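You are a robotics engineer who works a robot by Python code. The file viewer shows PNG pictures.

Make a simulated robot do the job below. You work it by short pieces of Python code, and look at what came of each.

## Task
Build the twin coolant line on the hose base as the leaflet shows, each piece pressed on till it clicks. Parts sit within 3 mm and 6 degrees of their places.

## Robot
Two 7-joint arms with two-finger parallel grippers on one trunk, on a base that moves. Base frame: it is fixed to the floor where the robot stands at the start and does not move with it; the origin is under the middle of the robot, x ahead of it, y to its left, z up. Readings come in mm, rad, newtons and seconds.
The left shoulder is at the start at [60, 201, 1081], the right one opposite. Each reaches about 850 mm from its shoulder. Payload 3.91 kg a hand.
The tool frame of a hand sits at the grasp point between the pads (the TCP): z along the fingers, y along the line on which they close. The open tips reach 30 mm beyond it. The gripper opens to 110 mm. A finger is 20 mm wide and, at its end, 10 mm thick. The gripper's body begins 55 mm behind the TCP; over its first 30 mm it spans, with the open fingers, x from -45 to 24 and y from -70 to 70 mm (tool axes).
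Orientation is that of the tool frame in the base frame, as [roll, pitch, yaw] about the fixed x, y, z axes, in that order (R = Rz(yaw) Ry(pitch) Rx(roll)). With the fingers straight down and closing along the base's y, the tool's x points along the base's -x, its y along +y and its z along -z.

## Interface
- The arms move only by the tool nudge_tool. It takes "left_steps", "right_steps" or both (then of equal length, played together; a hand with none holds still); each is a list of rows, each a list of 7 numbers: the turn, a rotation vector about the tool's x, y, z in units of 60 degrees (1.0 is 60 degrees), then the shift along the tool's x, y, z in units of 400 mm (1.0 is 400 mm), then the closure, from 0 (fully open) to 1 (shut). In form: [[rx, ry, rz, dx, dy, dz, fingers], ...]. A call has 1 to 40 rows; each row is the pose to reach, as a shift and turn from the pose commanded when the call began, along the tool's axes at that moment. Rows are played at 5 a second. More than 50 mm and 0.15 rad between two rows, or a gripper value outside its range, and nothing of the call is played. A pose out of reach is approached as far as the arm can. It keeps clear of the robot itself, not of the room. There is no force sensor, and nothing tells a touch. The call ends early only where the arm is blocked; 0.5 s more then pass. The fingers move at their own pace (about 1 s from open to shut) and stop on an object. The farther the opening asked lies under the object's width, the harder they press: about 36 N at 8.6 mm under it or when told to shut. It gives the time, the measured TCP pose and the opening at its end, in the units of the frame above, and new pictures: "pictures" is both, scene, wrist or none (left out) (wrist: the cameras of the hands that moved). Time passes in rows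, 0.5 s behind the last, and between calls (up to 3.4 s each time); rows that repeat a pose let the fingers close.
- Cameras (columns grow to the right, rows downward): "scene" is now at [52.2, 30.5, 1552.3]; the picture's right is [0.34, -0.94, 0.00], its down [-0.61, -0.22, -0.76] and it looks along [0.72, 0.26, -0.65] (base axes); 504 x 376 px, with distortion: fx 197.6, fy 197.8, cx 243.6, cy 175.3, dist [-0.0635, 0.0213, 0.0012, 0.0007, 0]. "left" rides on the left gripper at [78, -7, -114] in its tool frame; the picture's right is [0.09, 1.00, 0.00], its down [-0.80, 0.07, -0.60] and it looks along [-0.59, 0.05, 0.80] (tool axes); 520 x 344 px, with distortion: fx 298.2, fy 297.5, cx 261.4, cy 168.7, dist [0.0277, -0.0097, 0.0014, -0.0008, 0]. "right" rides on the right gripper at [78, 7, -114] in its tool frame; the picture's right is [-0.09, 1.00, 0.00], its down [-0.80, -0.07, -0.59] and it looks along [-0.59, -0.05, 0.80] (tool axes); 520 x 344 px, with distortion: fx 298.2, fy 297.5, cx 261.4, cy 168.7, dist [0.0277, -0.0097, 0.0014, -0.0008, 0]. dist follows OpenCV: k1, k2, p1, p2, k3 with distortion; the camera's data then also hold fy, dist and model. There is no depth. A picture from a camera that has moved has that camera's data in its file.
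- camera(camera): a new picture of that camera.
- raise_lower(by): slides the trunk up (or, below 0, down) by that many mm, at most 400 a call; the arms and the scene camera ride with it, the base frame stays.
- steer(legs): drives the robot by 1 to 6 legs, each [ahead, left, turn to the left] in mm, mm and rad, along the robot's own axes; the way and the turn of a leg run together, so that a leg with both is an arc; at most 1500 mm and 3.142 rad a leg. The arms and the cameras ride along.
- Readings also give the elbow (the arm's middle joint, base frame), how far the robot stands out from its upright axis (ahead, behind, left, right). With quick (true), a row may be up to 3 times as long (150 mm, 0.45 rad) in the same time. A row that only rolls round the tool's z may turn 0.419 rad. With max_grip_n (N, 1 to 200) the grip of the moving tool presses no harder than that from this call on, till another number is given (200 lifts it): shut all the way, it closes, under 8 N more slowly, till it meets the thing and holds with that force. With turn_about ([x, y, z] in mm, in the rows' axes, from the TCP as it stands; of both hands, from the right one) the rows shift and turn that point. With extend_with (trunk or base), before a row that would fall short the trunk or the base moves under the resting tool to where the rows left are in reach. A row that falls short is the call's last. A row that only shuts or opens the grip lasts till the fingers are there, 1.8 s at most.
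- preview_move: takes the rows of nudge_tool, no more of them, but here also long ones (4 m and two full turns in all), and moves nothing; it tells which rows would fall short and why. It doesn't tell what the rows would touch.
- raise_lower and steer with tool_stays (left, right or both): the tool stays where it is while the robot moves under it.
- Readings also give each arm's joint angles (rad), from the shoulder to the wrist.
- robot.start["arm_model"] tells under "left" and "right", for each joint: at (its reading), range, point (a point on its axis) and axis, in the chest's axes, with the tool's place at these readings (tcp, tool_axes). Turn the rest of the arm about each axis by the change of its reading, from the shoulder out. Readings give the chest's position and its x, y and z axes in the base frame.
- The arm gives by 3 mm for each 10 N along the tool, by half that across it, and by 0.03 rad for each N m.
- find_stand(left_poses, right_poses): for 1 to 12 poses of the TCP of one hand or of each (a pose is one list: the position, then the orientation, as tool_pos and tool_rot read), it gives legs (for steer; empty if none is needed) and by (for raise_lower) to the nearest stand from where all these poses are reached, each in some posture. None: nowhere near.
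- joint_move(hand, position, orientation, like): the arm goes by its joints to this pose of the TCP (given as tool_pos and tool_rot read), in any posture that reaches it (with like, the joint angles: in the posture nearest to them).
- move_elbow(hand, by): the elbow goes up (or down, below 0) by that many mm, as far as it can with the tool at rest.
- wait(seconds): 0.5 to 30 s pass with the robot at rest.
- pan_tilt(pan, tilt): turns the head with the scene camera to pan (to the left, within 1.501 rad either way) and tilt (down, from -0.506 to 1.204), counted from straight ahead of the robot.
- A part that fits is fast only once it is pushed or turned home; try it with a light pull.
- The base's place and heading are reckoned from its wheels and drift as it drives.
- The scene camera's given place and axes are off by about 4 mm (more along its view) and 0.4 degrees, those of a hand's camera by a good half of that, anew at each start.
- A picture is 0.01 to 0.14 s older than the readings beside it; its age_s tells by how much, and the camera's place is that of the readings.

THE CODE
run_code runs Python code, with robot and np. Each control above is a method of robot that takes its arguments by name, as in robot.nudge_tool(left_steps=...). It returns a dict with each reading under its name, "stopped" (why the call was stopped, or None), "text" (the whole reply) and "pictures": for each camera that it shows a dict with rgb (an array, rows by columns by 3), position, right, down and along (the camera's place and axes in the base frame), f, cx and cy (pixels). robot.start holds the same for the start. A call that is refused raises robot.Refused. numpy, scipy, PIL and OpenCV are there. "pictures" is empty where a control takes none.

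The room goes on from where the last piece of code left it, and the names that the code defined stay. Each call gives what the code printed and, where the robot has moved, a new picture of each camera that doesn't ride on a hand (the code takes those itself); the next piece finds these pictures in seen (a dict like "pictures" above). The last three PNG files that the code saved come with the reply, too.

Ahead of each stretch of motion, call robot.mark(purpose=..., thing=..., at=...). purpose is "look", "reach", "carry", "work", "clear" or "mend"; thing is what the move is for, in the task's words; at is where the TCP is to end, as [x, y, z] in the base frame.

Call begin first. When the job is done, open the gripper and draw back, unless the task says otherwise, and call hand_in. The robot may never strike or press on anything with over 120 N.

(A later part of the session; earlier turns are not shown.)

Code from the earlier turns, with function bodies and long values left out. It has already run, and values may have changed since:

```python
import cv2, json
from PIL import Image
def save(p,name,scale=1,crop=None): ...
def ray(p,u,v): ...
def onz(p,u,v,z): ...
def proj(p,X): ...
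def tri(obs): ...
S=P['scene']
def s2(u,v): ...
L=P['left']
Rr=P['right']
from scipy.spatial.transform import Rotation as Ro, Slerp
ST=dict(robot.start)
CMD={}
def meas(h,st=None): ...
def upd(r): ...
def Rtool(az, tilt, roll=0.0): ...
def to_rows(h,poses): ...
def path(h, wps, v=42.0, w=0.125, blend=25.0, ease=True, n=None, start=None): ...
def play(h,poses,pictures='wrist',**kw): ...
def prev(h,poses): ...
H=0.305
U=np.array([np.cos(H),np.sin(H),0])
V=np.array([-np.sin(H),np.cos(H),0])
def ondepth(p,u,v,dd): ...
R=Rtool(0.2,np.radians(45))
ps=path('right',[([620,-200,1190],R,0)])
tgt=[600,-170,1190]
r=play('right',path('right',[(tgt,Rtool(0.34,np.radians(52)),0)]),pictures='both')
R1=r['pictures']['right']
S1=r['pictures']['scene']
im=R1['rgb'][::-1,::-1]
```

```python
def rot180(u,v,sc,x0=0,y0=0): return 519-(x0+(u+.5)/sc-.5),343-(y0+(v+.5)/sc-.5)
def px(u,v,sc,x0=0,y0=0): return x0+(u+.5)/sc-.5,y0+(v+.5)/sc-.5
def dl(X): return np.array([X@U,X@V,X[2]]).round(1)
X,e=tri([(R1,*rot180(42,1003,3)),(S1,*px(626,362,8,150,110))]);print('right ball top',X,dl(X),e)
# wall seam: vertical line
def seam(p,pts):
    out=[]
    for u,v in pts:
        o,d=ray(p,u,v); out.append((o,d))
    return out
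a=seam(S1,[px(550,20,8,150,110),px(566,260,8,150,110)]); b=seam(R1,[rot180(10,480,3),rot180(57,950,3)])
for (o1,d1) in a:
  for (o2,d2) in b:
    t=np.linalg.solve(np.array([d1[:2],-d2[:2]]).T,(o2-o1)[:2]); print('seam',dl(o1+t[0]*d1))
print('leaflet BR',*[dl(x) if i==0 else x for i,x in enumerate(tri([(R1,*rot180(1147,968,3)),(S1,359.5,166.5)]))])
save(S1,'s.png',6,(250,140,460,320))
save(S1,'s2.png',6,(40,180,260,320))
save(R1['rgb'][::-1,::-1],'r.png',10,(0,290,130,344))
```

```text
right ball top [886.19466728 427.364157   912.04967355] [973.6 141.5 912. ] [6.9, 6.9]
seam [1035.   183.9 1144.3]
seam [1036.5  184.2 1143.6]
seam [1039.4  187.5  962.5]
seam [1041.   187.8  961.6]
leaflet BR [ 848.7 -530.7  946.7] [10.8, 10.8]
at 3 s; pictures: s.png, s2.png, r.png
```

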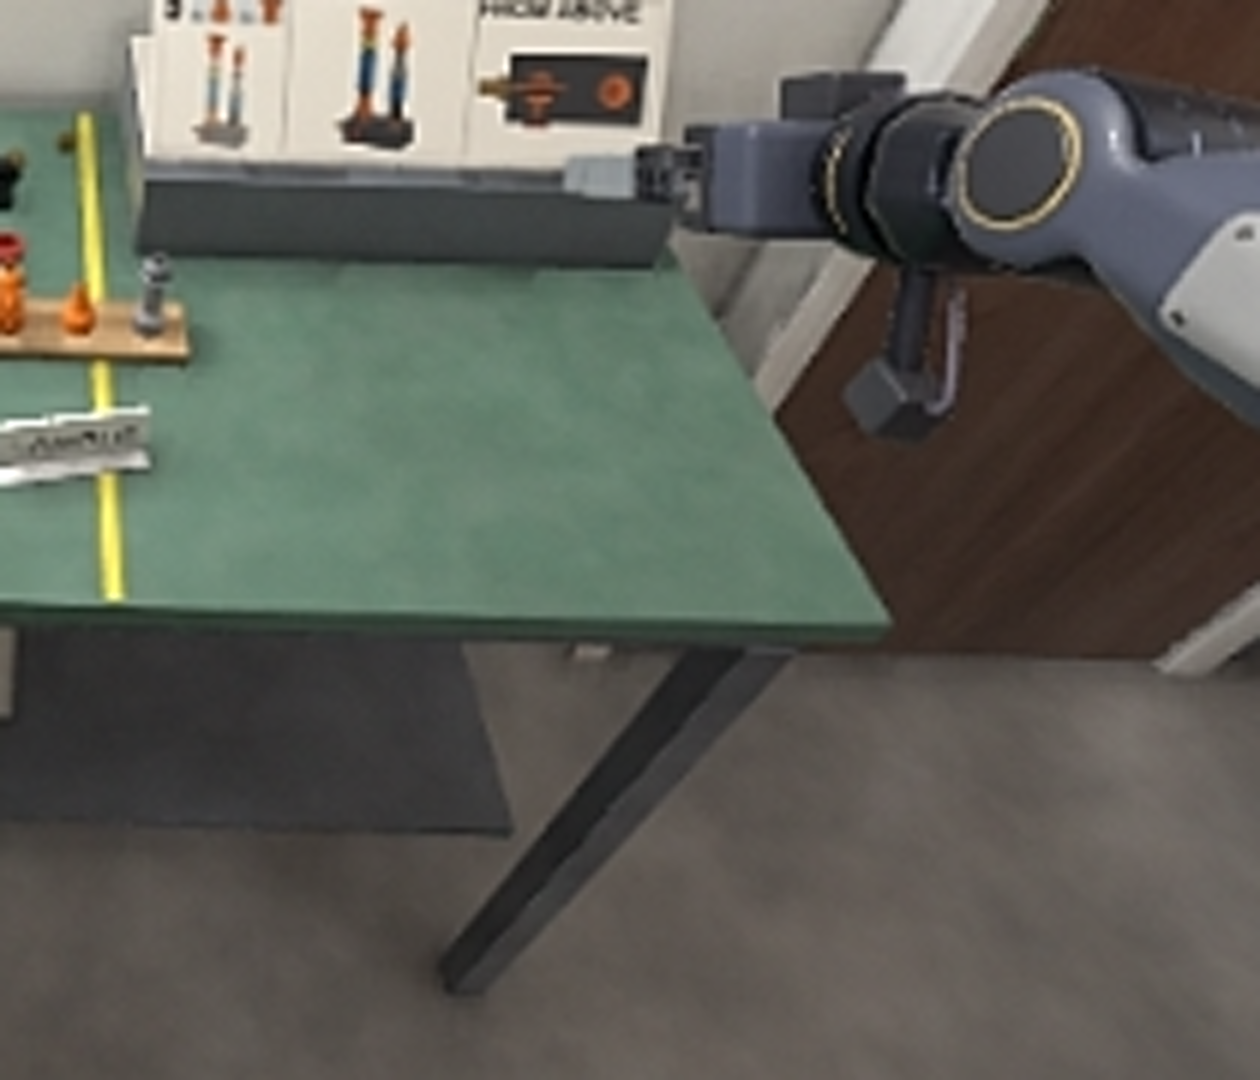

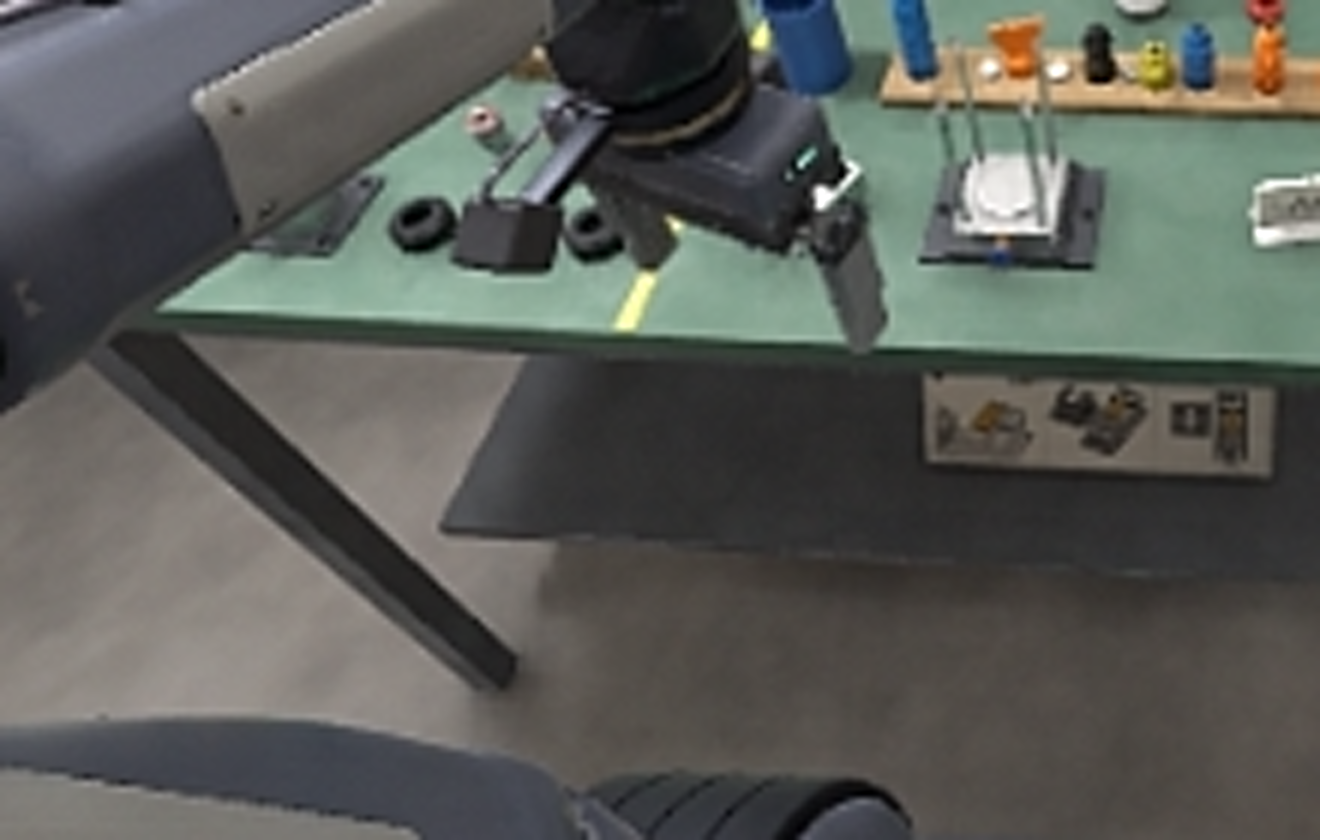

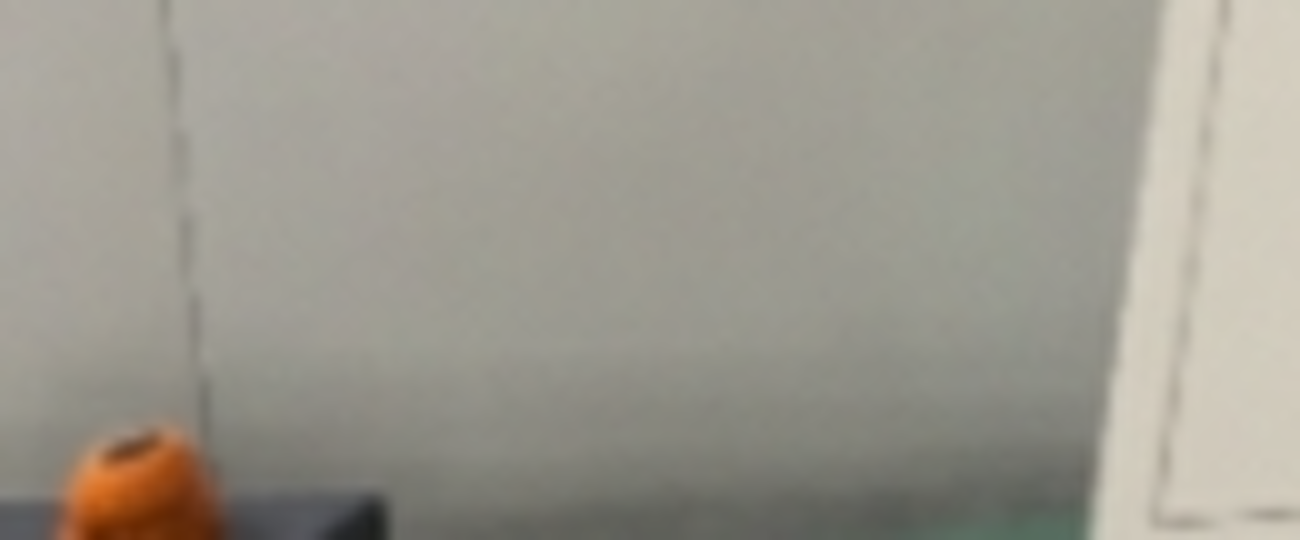

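```python
def tile(items,name,sc=12,r=14,cols=5):
    ts=[]
    for p,u,v in items:
        M=np.array([[sc,0,-(u-r)*sc],[0,sc,-(v-r)*sc]],float)
        t=cv2.warpAffine(p['rgb'],M,(2*r*sc,2*r*sc),flags=cv2.INTER_CUBIC)
        t=np.clip((t/255.)**0.75*255,0,255).astype(np.uint8)
        cv2.drawMarker(t,(r*sc,r*sc),(255,0,0),cv2.MARKER_CROSS,14,1)
        cv2.putText(t,f'{u:.1f},{v:.1f}',(4,16),0,0.55,(255,255,0),1); t[:2]=255;t[:,:2]=255
        ts.append(t)
    while len(ts)%cols: ts.append(ts[0]*0)
    Image.fromarray(np.vstack([np.hstack(ts[i:i+cols]) for i in range(0,len(ts),cols)])).save(name)
tile([(S,334.9,278.4),(L,57,110),(Rr,159.5,110),(S,112.9,267.6),(L,507,7.5),
      (S,325,305),(L,80,66),(Rr,167,67),(S,398,243.3),(Rr,10,216.5),
      (S,268.8,239.5),(Rr,282,116),(S,144,234.5),(L,432,87),(S,194.2,257),
      (S,252,259),(L,211,108),(Rr,310,82),(L,323,84),(Rr,434,33)],'t.png',sc=10,r=14)
```

```text
at 3 s; pictures: t.png
```

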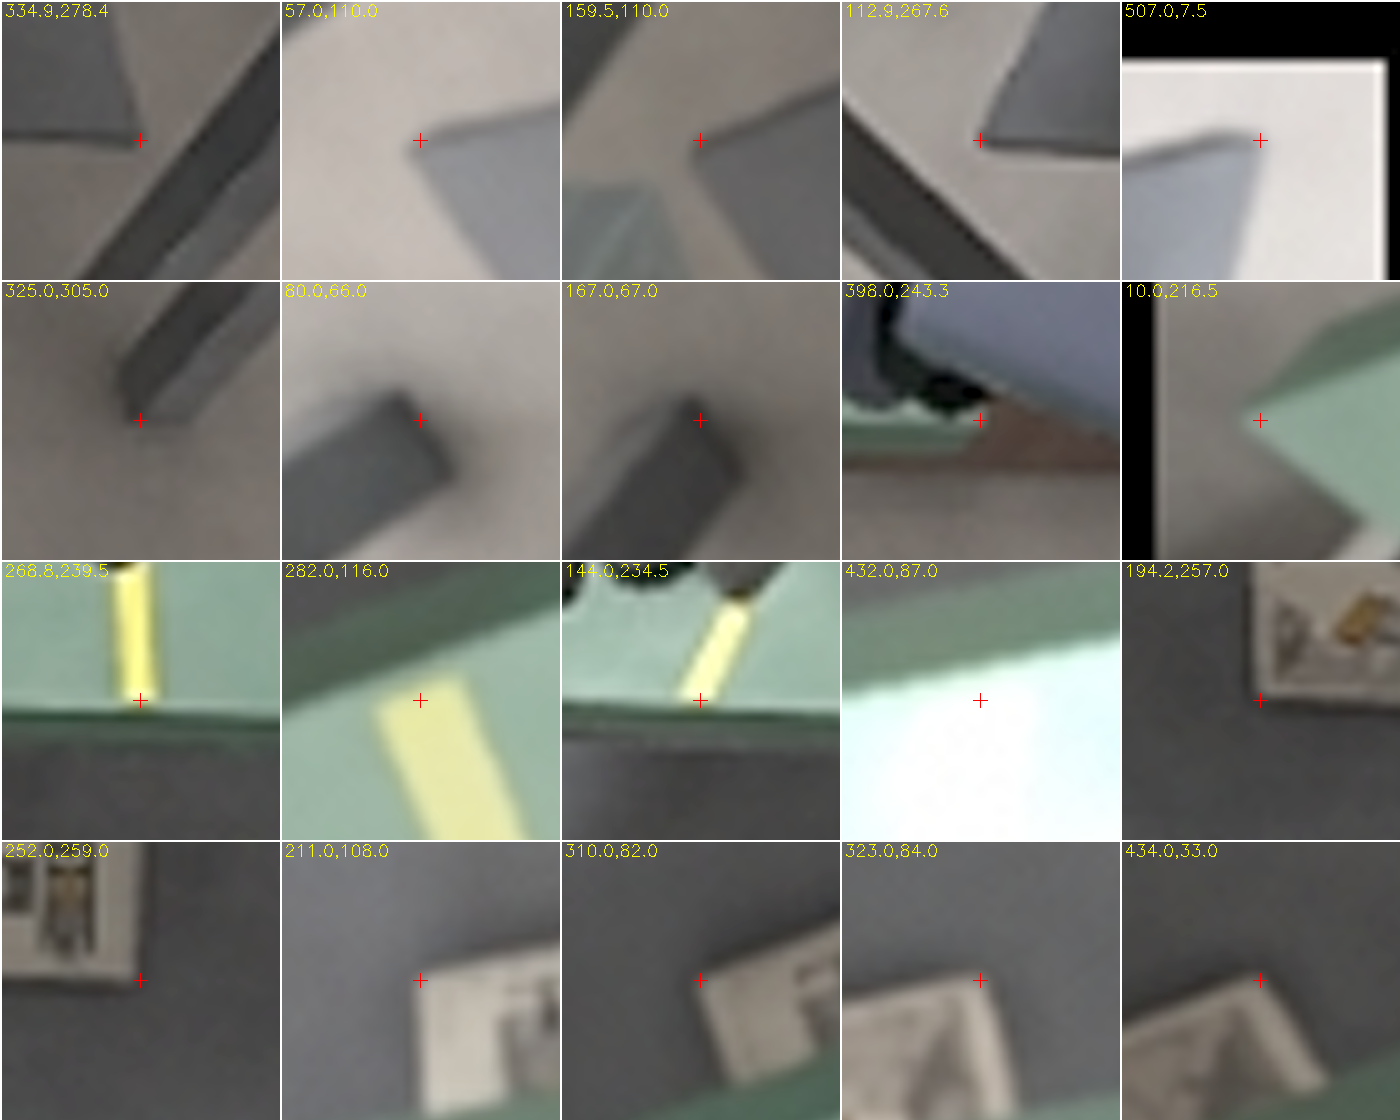

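```python
from scipy.optimize import least_squares
def adj(p,x):
    # x: small rotation (camera axes) and shift (camera axes)
    B=np.array([p['right'],p['down'],p['along']],float).T
    B2=B@Ro.from_rotvec(x[:3]).as_matrix()
    q=dict(p); q.update(right=B2[:,0],down=B2[:,1],along=B2[:,2],position=np.array(p['position'])+B@x[3:6]); return q
cams={'S':(S,0),'S1':(S1,0),'L':(L,1),'R':(Rr,2),'R1':(R1,2)}
pts={'shFR':('sh',[('S',334.7,278.3),('L',55.6,111),('R',158.5,111.3)]),
'shFL':('sh',[('S',112.7,267.7),('L',507.3,7.5)]),
'foot':(0,[('S',324.3,305.3),('L',78.2,63),('R',166.4,64.5)]),
'bFR':('t',[('S1',398.2,243.5),('R',8,216.4)]),
'yR':('t',[('S',268.8,239.9),('R',281.6,115.3)]),
'pR':('sh',[('S',251.7,259),('L',210.5,107.3),('R',309.6,81.7)]),
'pL':('sh',[('S',193.8,256.5),('L',323.5,83.3),('R',434,32.7)]),
'blue':(None,[('S',*px(455,900,8,150,110)),('R',494.5,88),('L',247,168.5)]),
'ball':(None,[('R1',*rot180(132,445,10,0,290)),('S1',*px(626,364,8,150,110))]),
'leafBR':(None,[('R1',*rot180(1147,968,3)),('S1',*px(660,165,6,250,140))]),
'leafTR':(None,[('R1',*rot180(1024,477,3)),('S',*px(1157,128,12,270,95))]),
}
names=list(pts)
X0=np.array([tri([(cams[c][0],u,v) for c,u,v in pts[n][1]])[0] for n in names])
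def res(x):
    ce=x[:18].reshape(3,6);zz={'sh':x[18],'t':x[19],0:0};X=x[20:].reshape(-1,3);o=[]
    for n,Xi in zip(names,X):
        for c,u,v in pts[n][1]:
            o+=list((proj(adj(cams[c][0],ce[cams[c][1]]),Xi)[0]-[u,v])/0.5)
        if pts[n][0] is not None:o.append((Xi[2]-zz[pts[n][0]])/3)
    for i,s in enumerate([1,.55,.55]): o+=list(ce[i,:3]/(0.005*s))+list(ce[i,3:]/(3*s))
    return np.array(o)
f=least_squares(res,np.r_[np.zeros(18),260,850,X0.ravel()],x_scale='jac')
print(f.cost,f.x[:18].reshape(3,6).round(4),f.x[18:20])
sd=np.sqrt(np.diag(np.linalg.inv(f.jac.T@f.jac)));print(sd[18:20])
for n,Xi,s in zip(names,f.x[20:].reshape(-1,3),sd[20:].reshape(-1,3)):print(n,dl(Xi),s.round())
CE=f.x[:18].reshape(3,6);ZT=f.x[19]
Sa=adj(S1,CE[0]);Ra=adj(R1,CE[2])
a=seam(Sa,[px(550,20,8,150,110),px(566,260,8,150,110)]); b=seam(Ra,[rot180(10,480,3),rot180(57,950,3)])
for (o1,d1),(o2,d2) in zip(a,b):
    t=np.linalg.solve(np.array([d1[:2],-d2[:2]]).T,(o2-o1)[:2]); print('seam',dl(o1+t[0]*d1))
print('edge',[dl(onz(Sa,*q,ZT)) for q in [px(160,312,6,40,180),px(630,332,6,40,180),px(115,603,6,250,140),px(890,624,6,250,140)]])
print('rear',[dl(onz(Sa,*px(u,v,8,150,110),ZT)) for u,v in [(400,378),(800,385),(910,390)]])
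for n,(u,v) in dict(blueL=(348,655),flat=(482,652),black=(587,658),yellow=(660,668),blueS=(717,668),valve=(810,673),rnd=(905,675),grey=(998,678)).items(): print(n,dl(onz(Sa,*px(u,v,8,150,110),ZT+10)))
for n,(u,v) in dict(piston=(643,560),tube=(215,665),bFL=(503,440),bFR=(660,452),fixFL=(347,910),fixFR=(580,918),fixRR=(594,790)).items(): print(n,dl(onz(Sa,*px(u,v,8,150,110),ZT)))
```

```text
11.07275243556706 [[-6.5000e-03 -5.9000e-03 -3.1000e-03  8.9610e-01  2.5949e+00  5.2888e+00]
 [ 5.0000e-04  1.4000e-03  4.0000e-04  6.0690e-01 -1.2710e-01  2.5880e-01]
 [-0.0000e+00 -6.0000e-04 -8.0000e-04 -8.7560e-01  6.2500e-01  1.7400e-02]] [224.86071507 850.46352592]
[7.79054461 5.47302859]
shFR [ 602.4 -552.9  224.6] [5. 5. 8.]
shFL [593.3 934.3 224.7] [3. 8. 8.]
foot [ 5.066e+02 -5.241e+02  1.000e-01] [3. 3. 3.]
bFR [ 486.  -578.6  850.7] [5. 5. 5.]
yR [485.2 -66.7 850.3] [4. 2. 6.]
pR [706.3 -10.7 225.5] [4. 2. 8.]
pL [705.1 391.3 224.6] [4. 4. 8.]
blue [539.8 188.8 872.4] [2. 2. 3.]
ball [973.1 145.9 905.3] [4. 5. 4.]
leafBR [ 848.7 -527.8  937.7] [13.  2.  7.]
leafTR [1000.6 -525.9 1200.8] [9. 2. 2.]
seam [1047.6  192.6 1126.7]
seam [1054.9  197.2  939.9]
edge [array([472.9, 779. , 850.5]), array([479. , 435.8, 850.5]), array([483. , -65.9, 850.5]), array([ 484.5, -576.5,  850.5])]
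rear [array([1026.4,  327.4,  850.5]), array([1030.5,   23.5,  850.5]), array([1028. ,  -59. ,  850.5])]
blueL [723.8 291.6 860.5]
flat [730.4 210.  860.5]
black [728.4 145.2 860.5]
yellow [722.1 100.2 860.5]
blueS [723.8  65.9 860.5]
valve [722.2   9.9 860.5]
rnd [723.2 -47.1 860.5]
grey [ 723.2 -102.7  860.5]
piston [829.4 121.7 850.5]
tube [720.8 376.4 850.5]
bFL [953.3 235.8 850.5]
bFR [944.4 121.2 850.5]
fixFL [546.6 251.1 850.5]
fixFR [548.1 126.9 850.5]
fixRR [634.6 130.  850.5]
at 3 s; pictures: none, as the robot has not moved
```

```python
AM=robot.start['arm_model']
def fk(h,q):
    m=AM[h];T=np.eye(4);pts=[]
    for i in range(7):
        a=np.array(m['axis'][i]);a/=np.linalg.norm(a);p=np.array(m['point'][i])
        pts.append(T[:3,:3]@p+T[:3,3])
        Ri=Ro.from_rotvec(a*(q[i]-m['at'][i])).as_matrix();Ti=np.eye(4);Ti[:3,:3]=Ri;Ti[:3,3]=p-Ri@p;T=T@Ti
    return T[:3,:3]@np.array(m['tcp'])+T[:3,3],T[:3,:3]@np.array(m['tool_axes']).T,pts
def ik(h,p,R,q0):
    rg=np.array(AM[h]['range'])
    def f(q):
        pp,RR,_=fk(h,q);return np.r_[pp-p,300*Ro.from_matrix(RR@R.T).as_rotvec(),0.5*(q-q0),3*q[2]]
    s=least_squares(f,np.clip(q0,rg[:,0]+.01,rg[:,1]-.01),bounds=(rg[:,0],rg[:,1]));return s.x,np.linalg.norm(s.fun[:6])
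q=np.array(AM['left']['at'])
cd,cl=245,335
for n,(d,l,z,az) in dict(black=(728,145,895,0),R0=(973,146,925,0),valve=(722,10,895,0),blueS=(724,66,895,-1.57),blueL=(724,292,920,0),grey=(723,-103,895,0),Rtop=(973,146,1080,0),flat=(730,210,895,-1.2),Ltop=(978,202,1100,-1.65),Ltop2=(978,202,1100,1.5)).items():
    q,e=ik('left',np.array([cl-l,d-cd,z-1081.]),Rtool(np.pi/2+az,0),q);print(n,q.round(2),round(e,1),fk('left',q)[2][3].round())
th=0.3136-np.pi/2+0.003
d=(cd*U+cl*V)[:2]-np.array([1.6,-3.9])
Rz=lambda a:np.array([[np.cos(a),-np.sin(a)],[np.sin(a),np.cos(a)]])
leg=(th/2)/np.sin(th/2)*Rz(-th/2)@d;print(leg,th)
for s in np.linspace(.1,1,10):
    t=th*s;c=np.sin(t/2)/(t/2)*Rz(t/2)@leg*s
    print(round(s,1),(c@U[:2]).round(),(c@V[:2]).round(),'corner',max(((c+Rz(t)@np.array(k))@U[:2]).round() for k in [(300,298),(300,-298),(-287,298)]),'hand',dl(np.r_[c+Rz(t)@np.array([282,349]),1070]))
```

```text
black [ 1.08  0.2  -0.03  2.14 -0.31  0.51  0.72] 0.0 [ 90. 369. 292.]
R0 [ 1.31  0.59  0.    1.15 -0.11  1.06  0.3 ] 0.0 [108. 468. 201.]
valve [ 0.76  0.39 -0.    1.88 -0.41  0.67  1.11] 0.0 [152. 391. 264.]
blueS [ 0.9   0.3   0.02  2.01 -0.41  0.6  -0.57] 0.0 [121. 385. 277.]
blueL [ 1.62  0.03 -0.02  2.25  0.04  0.52 -0.1 ] 0.0 [ 58. 325. 315.]
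grey [ 0.58  0.61 -0.01  1.53 -0.38  0.85  1.21] 0.0 [219. 395. 225.]
Rtop [ 1.27  0.43 -0.    0.94 -0.1   1.44  0.29] 0.0 [100. 432. 244.]
flat [ 1.33  0.14  0.01  2.21 -0.2   0.46 -0.79] 0.0 [ 70. 359. 299.]
Ltop [ 1.4   0.39  0.    0.92 -0.06  1.49 -1.48] 0.0 [ 80. 427. 251.]
Ltop2 [ 2.04  1.09  2.23  1.67 -1.47  2.01 -3.  ] 217.9 [-76. 505.  55.]
[-135.17661523  426.01107849] -1.2541963267948966
0.1 3.0 45.0 corner 400.0 hand [ 404.6  244.1 1070. ]
0.2 11.0 88.0 corner 423.0 hand [ 434.7  236.1 1070. ]
0.3 25.0 131.0 corner 445.0 hand [ 463.5  224.5 1070. ]
0.4 44.0 171.0 corner 466.0 hand [ 490.6  209.3 1070. ]
0.5 67.0 209.0 corner 485.0 hand [ 515.6  190.9 1070. ]
0.6 96.0 244.0 corner 503.0 hand [ 538.2  169.5 1070. ]
0.7 128.0 274.0 corner 517.0 hand [ 557.8  145.4 1070. ]
0.8 164.0 301.0 corner 530.0 hand [ 574.4  119.1 1070. ]
0.9 203.0 323.0 corner 539.0 hand [ 587.4   90.9 1070. ]
1.0 245.0 339.0 corner 546.0 hand [ 596.9   61.3 1070. ]
at 3 s; pictures: none, as the robot has not moved
```

```python
robot.mark(purpose='reach',thing='black hose piece',at=[551,237,1101])
r=upd(robot.steer(legs=[[float(leg[0]),float(leg[1]),float(th)]]));print(r['text'])
```

```text
time: 6.7
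left_tool_pos: [547.1, 239.8, 1101.9]
left_tool_rot: [3.141, -0.002, 1.872]
left_gripper_width: 110.0
left_joint angles: [0.237, -0.225, -0.012, 2.016, -0.358, 1.281, -0.157]
left_elbow: [416.5, 509.9, 1398.3]
right_tool_pos: [149.6, -214.0, 1190.4]
right_tool_rot: [3.134, 0.908, 2.204]
right_gripper_width: 109.8
right_joint angles: [-0.147, 0.279, 0.012, 1.599, -0.199, 0.435, -0.194]
right_elbow: [-107.0, 173.7, 1389.6]
trunk travel left (down, up): [-525.0, 65.0]
robot x, y, heading: [135.6, 407.1, -1.273]
stands out: [649.0, 287.0, 415.0, 368.0]
chest position: [134.4, 406.5, 1081.4]
chest axes: [[0.2968, -0.9549, -0.0014], [0.9549, 0.2968, 0.0001], [0.0004, -0.0013, 1.0]]
head pan, tilt: [0.347, 0.705]
cut short: leg 1
at 7 s; pictures: scene
```

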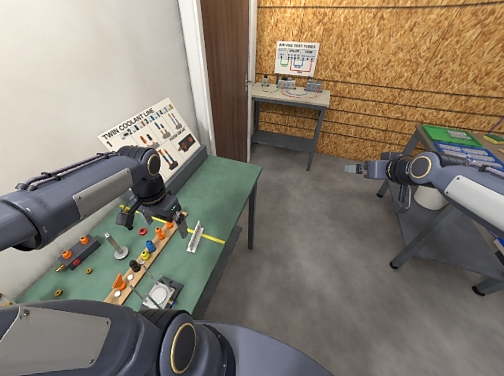

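```python
print({k:v for k,v in r.items() if k not in('pictures','text')})
S2=r['pictures']['scene']
robot.mark(purpose='look',thing='hose base and pieces',at=ST['left_tool_pos'])
r=upd(robot.pan_tilt(pan=1.15,tilt=0.85));print(r['text'])
S3=r['pictures']['scene']
L3=robot.camera(camera='left')['pictures']['left']
save(S3,'s.png',3);save(L3,'l.png',2);save(S2,'s2.png',3)
```

```text
{'stopped': None, 'time': 6.7, 'left_tool_pos': [547.1, 239.8, 1101.9], 'left_tool_rot': [3.141, -0.002, 1.872], 'left_gripper_width': 110.0, 'left_joint angles': [0.237, -0.225, -0.012, 2.016, -0.358, 1.281, -0.157], 'left_elbow': [416.5, 509.9, 1398.3], 'right_tool_pos': [149.6, -214.0, 1190.4], 'right_tool_rot': [3.134, 0.908, 2.204], 'right_gripper_width': 109.8, 'right_joint angles': [-0.147, 0.279, 0.012, 1.599, -0.199, 0.435, -0.194], 'right_elbow': [-107.0, 173.7, 1389.6], 'trunk travel left (down, up)': [-525.0, 65.0], 'robot x, y, heading': [135.6, 407.1, -1.273], 'stands out': [649.0, 287.0, 415.0, 368.0], 'chest position': [134.4, 406.5, 1081.4], 'chest axes': [[0.2968, -0.9549, -0.0014], [0.9549, 0.2968, 0.0001], [0.0004, -0.0013, 1.0]], 'head pan, tilt': [0.347, 0.705], 'cut short': 'leg 1'}
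time: 8.3
left_tool_pos: [547.3, 240.2, 1101.8]
left_tool_rot: [3.141, -0.002, 1.872]
left_gripper_width: 110.0
left_joint angles: [0.237, -0.227, -0.012, 2.018, -0.358, 1.281, -0.157]
left_elbow: [416.5, 509.9, 1398.3]
right_tool_pos: [150.1, -213.7, 1190.6]
right_tool_rot: [3.136, 0.908, 2.206]
right_gripper_width: 109.8
right_joint angles: [-0.147, 0.279, 0.012, 1.599, -0.199, 0.435, -0.194]
right_elbow: [-107.0, 173.7, 1389.6]
trunk travel left (down, up): [-525.0, 65.0]
robot x, y, heading: [135.4, 407.0, -1.273]
stands out: [649.0, 287.0, 415.0, 367.0]
chest position: [134.5, 406.7, 1081.4]
chest axes: [[0.2972, -0.9548, -0.0011], [0.9548, 0.2972, -0.0002], [0.0006, -0.001, 1.0]]
head pan, tilt: [1.152, 0.848]
at 8 s; pictures: scene, s.png, l.png, s2.png
```

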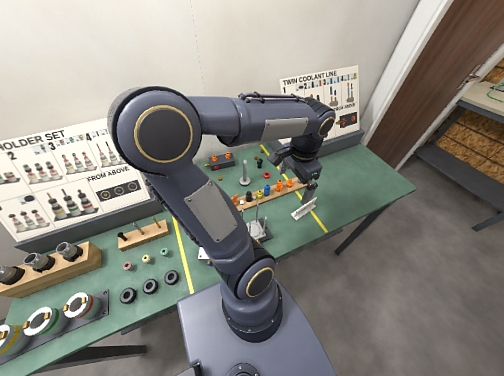

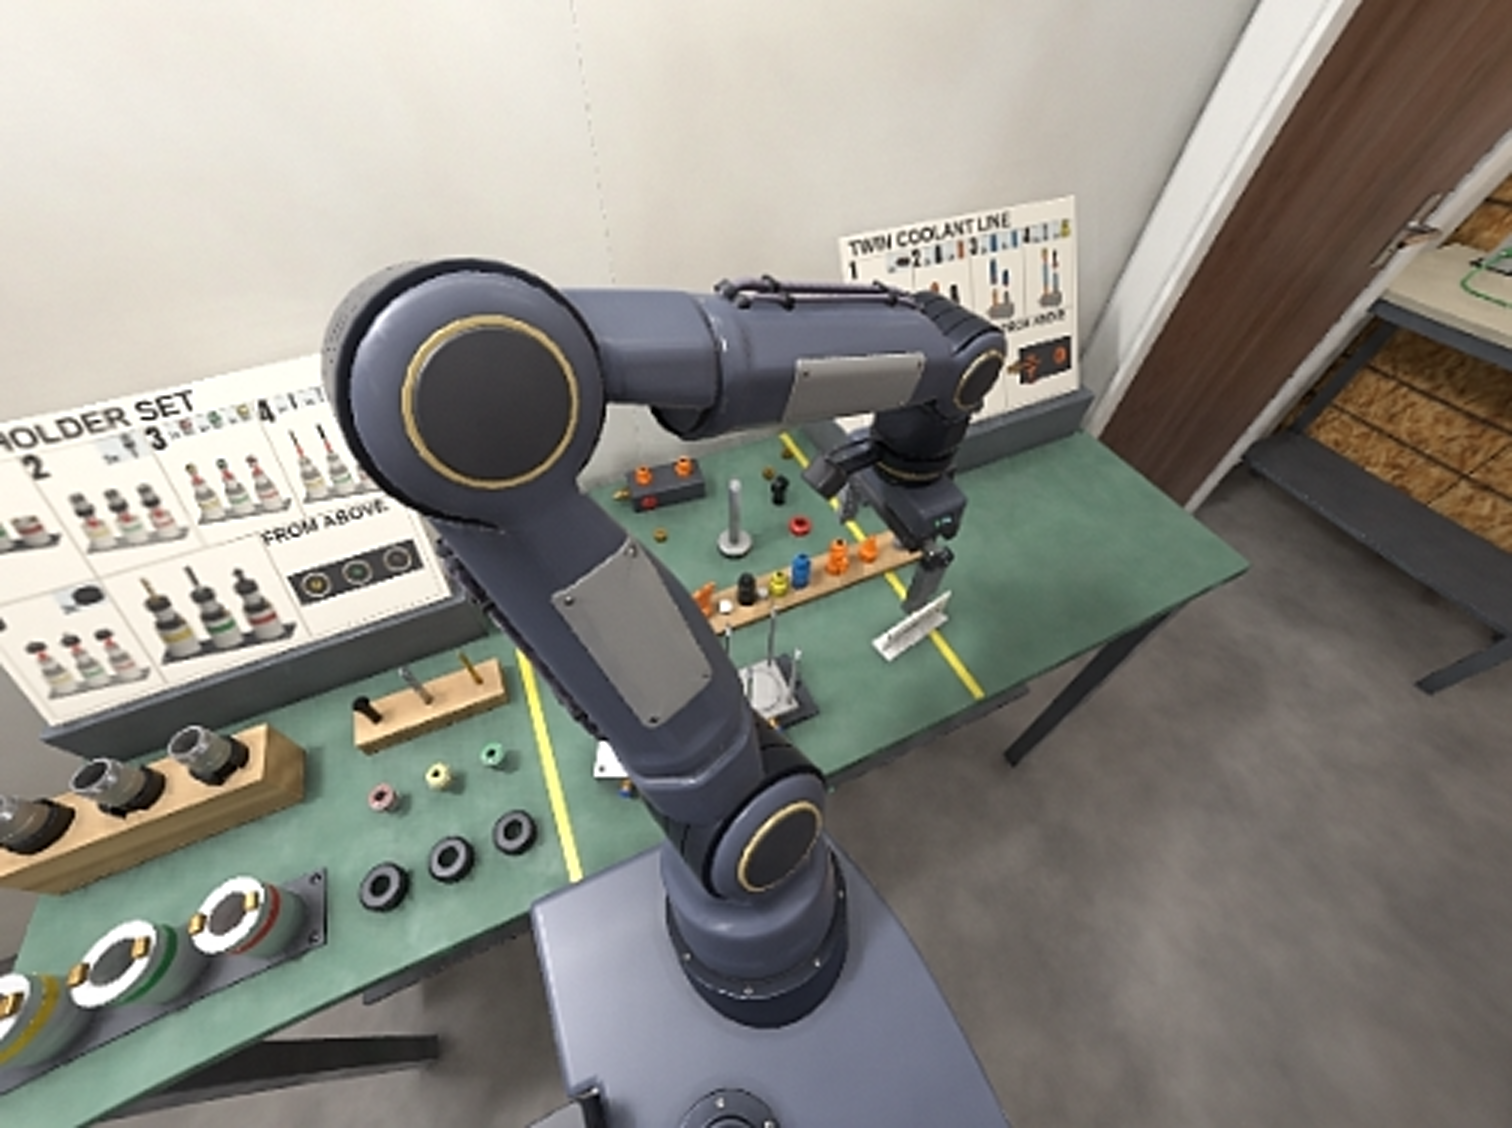

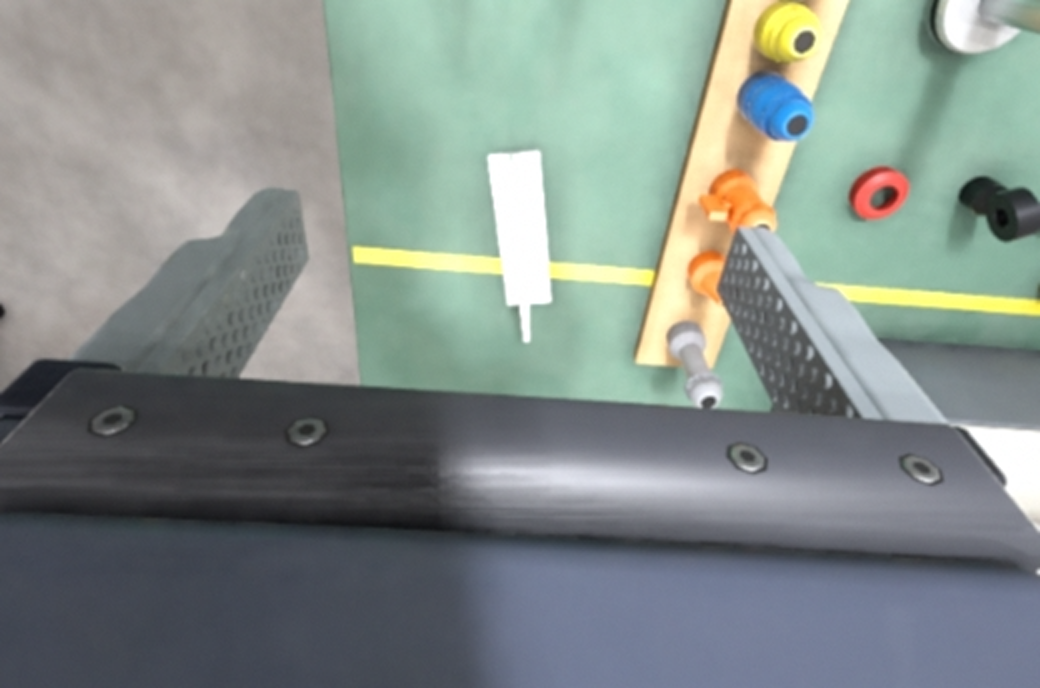

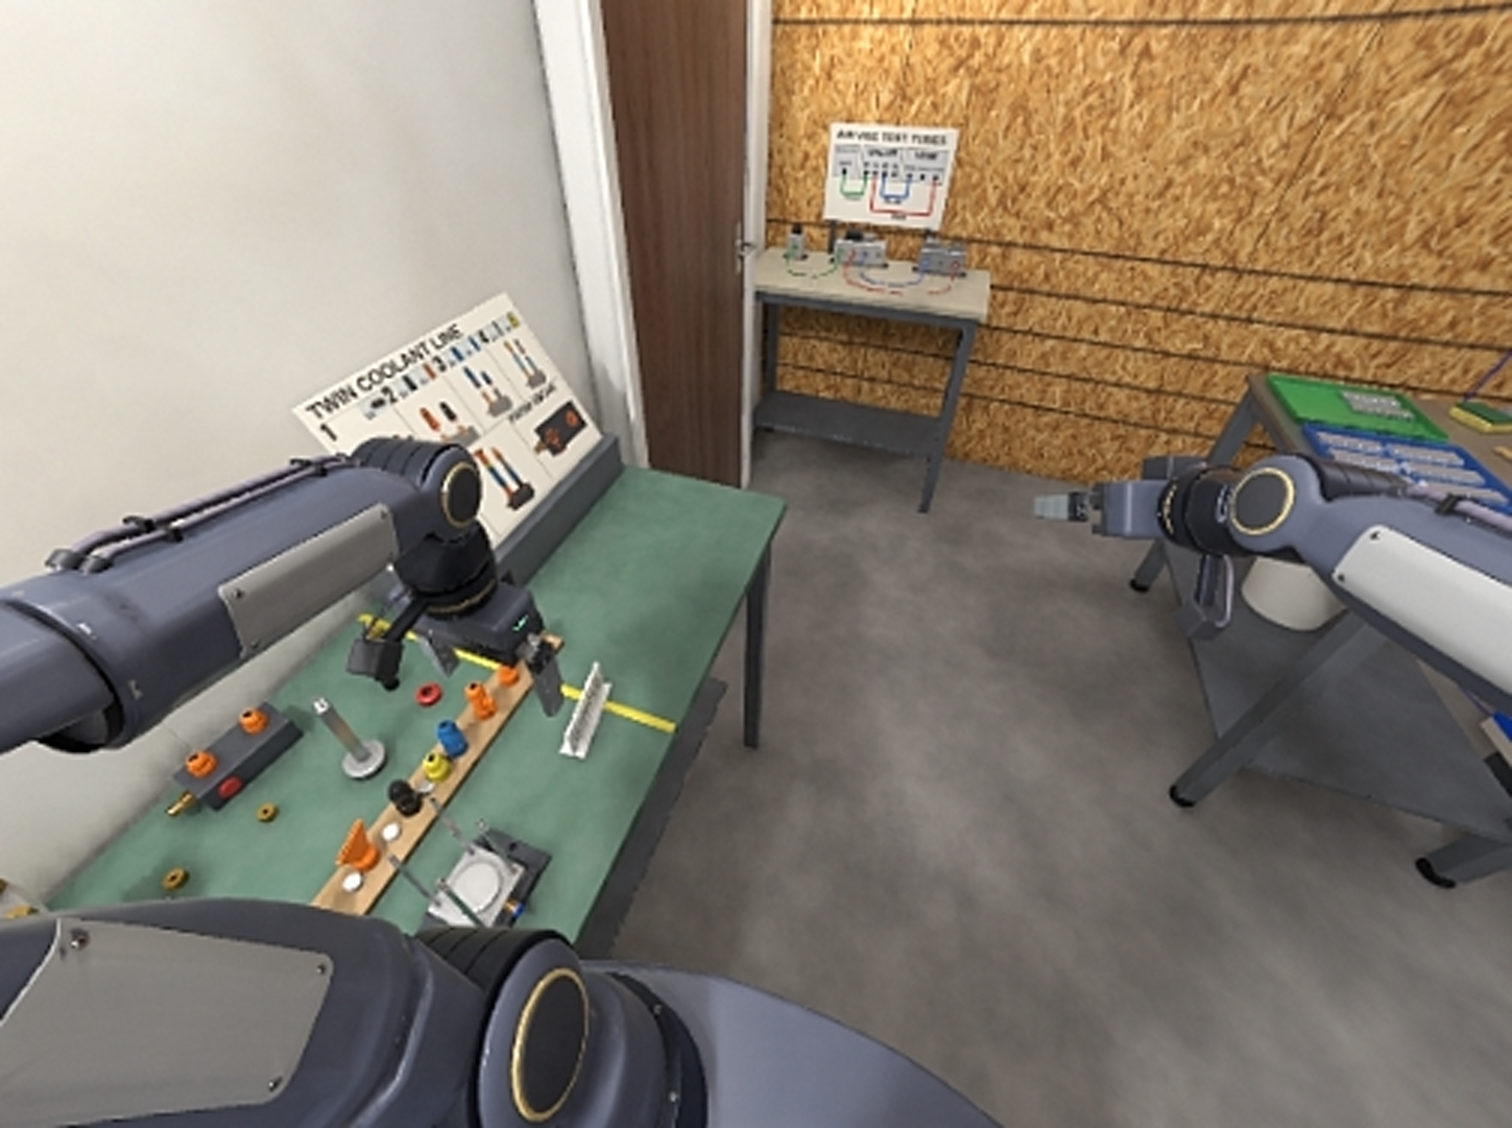

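```python
for h in ('left','right'): CMD[h]=[*meas(h),0.0]
S3a=adj(S3,CE[0]);S2a=adj(S2,CE[0]);L3a=adj(L3,CE[1])
print('black',dl(onz(S3a,*px(746,597,3),860)),dl(onz(S2a,*px(408,803,3),860)))
print('yellow',*[dl(x) if i==0 else x for i,x in enumerate(tri([(L3a,*px(805,41,2)),(S2a,*px(432,762,3))]))])
def W(d,l,z): return d*U+l*V+np.array([0,0,z])
def G(w): return 1-w/110.
AZ=0.3136
tgt=W(722,150,1020)
robot.mark(purpose='reach',thing='black hose piece',at=W(728,145,897).round().tolist())
r=play('left',path('left',[(tgt,Rtool(AZ,0),G(60))]),pictures='both')
L4=r['pictures']['left'];print(r['left_joint angles'])
save(L4['rgb'][::-1,::-1],'l.png',3)
```

```text
black [736.2 142.5 860. ] [741.2 141.9 860. ]
yellow [739.5  95.1 875.2] [0.5, 0.5]
left t 12.9 stopped None pos [ 641.9  360.7 1018.3] err [-1.7  0.8 -1.7] rot err [0.0022 0.0018 0.001 ] w 59.9
[0.653, -0.152, -0.297, 2.065, -0.3, 0.955, 0.771]
at 13 s; pictures: scene, l.png
```

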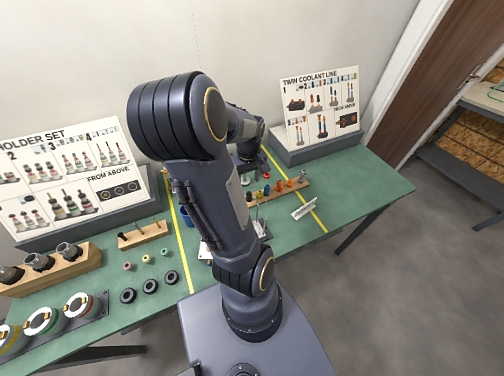

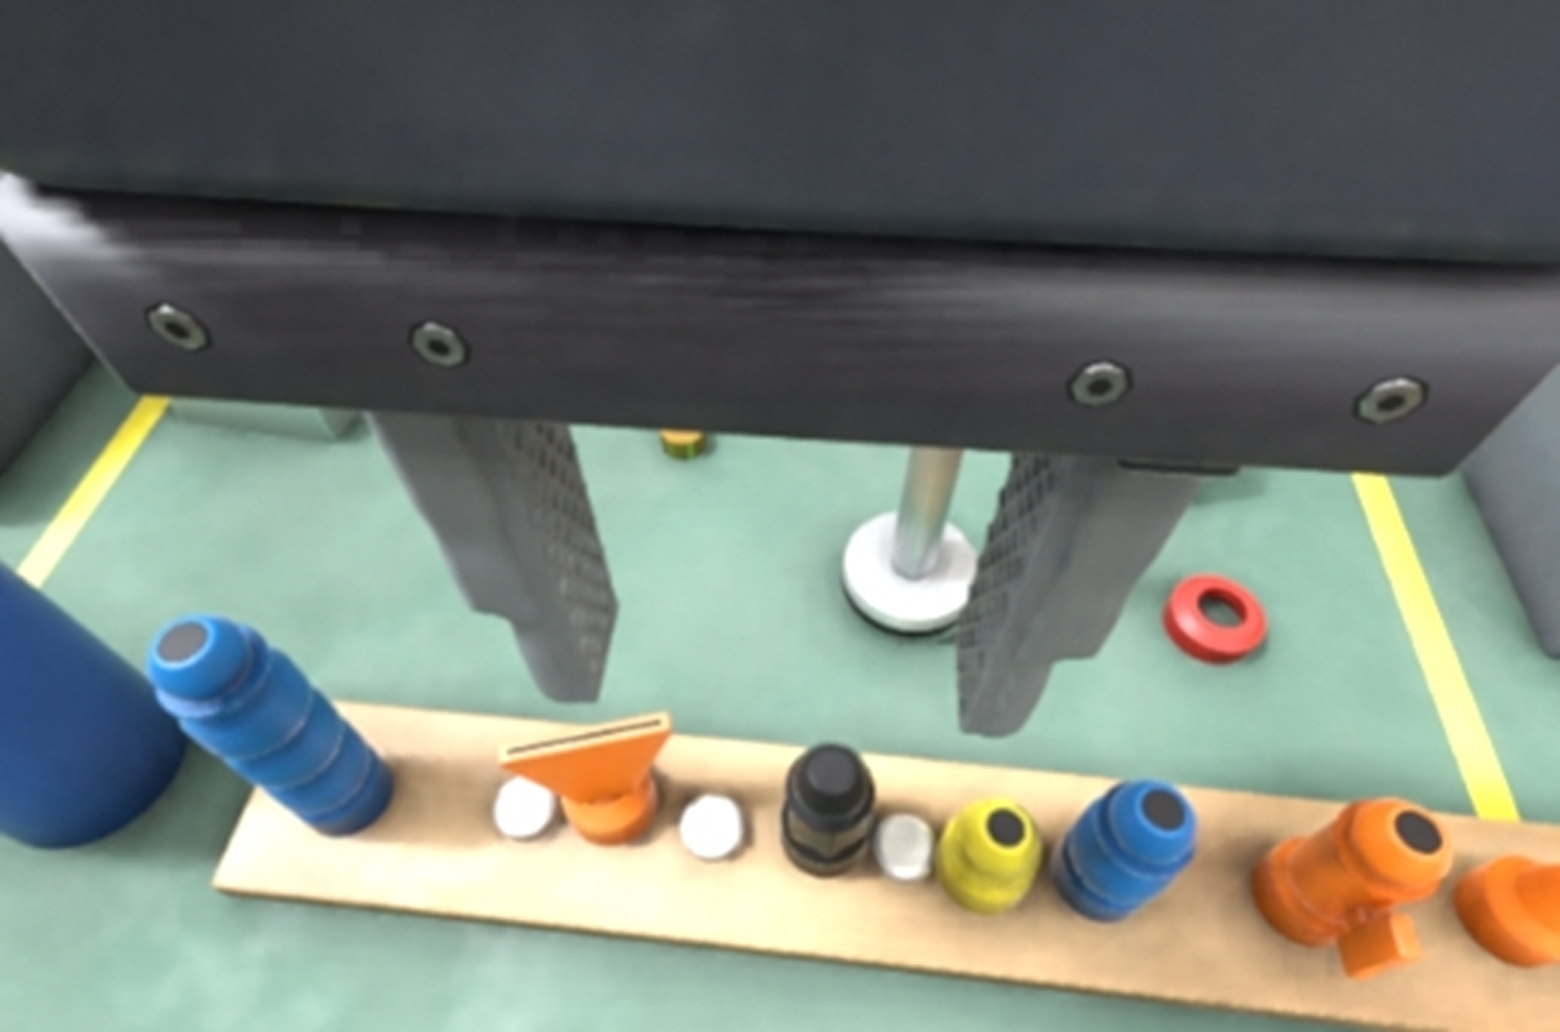

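```python
def blob(p,u,v,r=9,thr=None,show=False):
    # centroid of the dark patch at u,v
    sc=6;M=np.array([[sc,0,-(u-r)*sc],[0,sc,-(v-r)*sc]],float)
    t=cv2.warpAffine(p['rgb'],M,(2*r*sc+1,2*r*sc+1),flags=cv2.INTER_CUBIC).astype(float)
    m=t.max(2);c=m[r*sc-6:r*sc+7,r*sc-6:r*sc+7].mean()
    thr=thr or (c+np.percentile(m,70))/2
    n,lab=cv2.connectedComponents((m<thr).astype(np.uint8));k=lab[r*sc,r*sc]
    ys,xs=np.nonzero(lab==k)
    return float(u-r+xs.mean()/sc),float(v-r+ys.mean()/sc),float(np.sqrt(len(xs)/np.pi)/sc)
o={}
o['yellow']=[(L3,*blob(L3,*px(805,41,2))[:2]),(L4,*blob(L4,*rot180(1007,826,3),r=10)[:2])]
o['blueS']=[(L3,*blob(L3,*px(797,126,2))[:2]),(L4,*blob(L4,*rot180(1163,810,3),r=11)[:2])]
o['ring']=[(L3,*px(883,195,2)),(L4,*rot180(1219,605,3))]
for k,v in o.items():
    X,e=tri(v);print(k,[np.round(q[1:],1) for q in v],dl(X),e)
print(blob(L4,*rot180(1007,826,3),r=10),blob(L4,*rot180(1163,810,3),r=11),blob(L4,*rot180(1418,831,3),r=12),blob(L4,*rot180(182,642,3),r=12))
save(L4['rgb'][::-1,::-1],'a.png',8,(150,220,350,320))
save(L4['rgb'][::-1,::-1],'b.png',8,(340,240,520,344))
save(L3,'c.png',7,(300,0,470,215))
```

```text
yellow [array([401.7,  20.5]), array([184.2,  67.5])] [704.5 105.3 953.8] [0.9, 0.9]
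blueS [array([398.2,  62.3]), array([131.6,  73.6])] [709.3  76.  961.2] [0.1, 0.1]
ring [array([441.2,  97.2]), array([113. , 141.7])] [788.2  32.5 915.4] [0.8, 0.8]
(184.24548215641613, 67.47752467729688, 6.230258600720895) (131.63511440197453, 73.62177306383828, 6.647042995992031) (46.701908558313725, 66.03053089327776, 6.985604765532595) (458.68405103668266, 129.53671451355663, 6.796995159852923)
at 13 s; pictures: a.png, b.png, c.png
```

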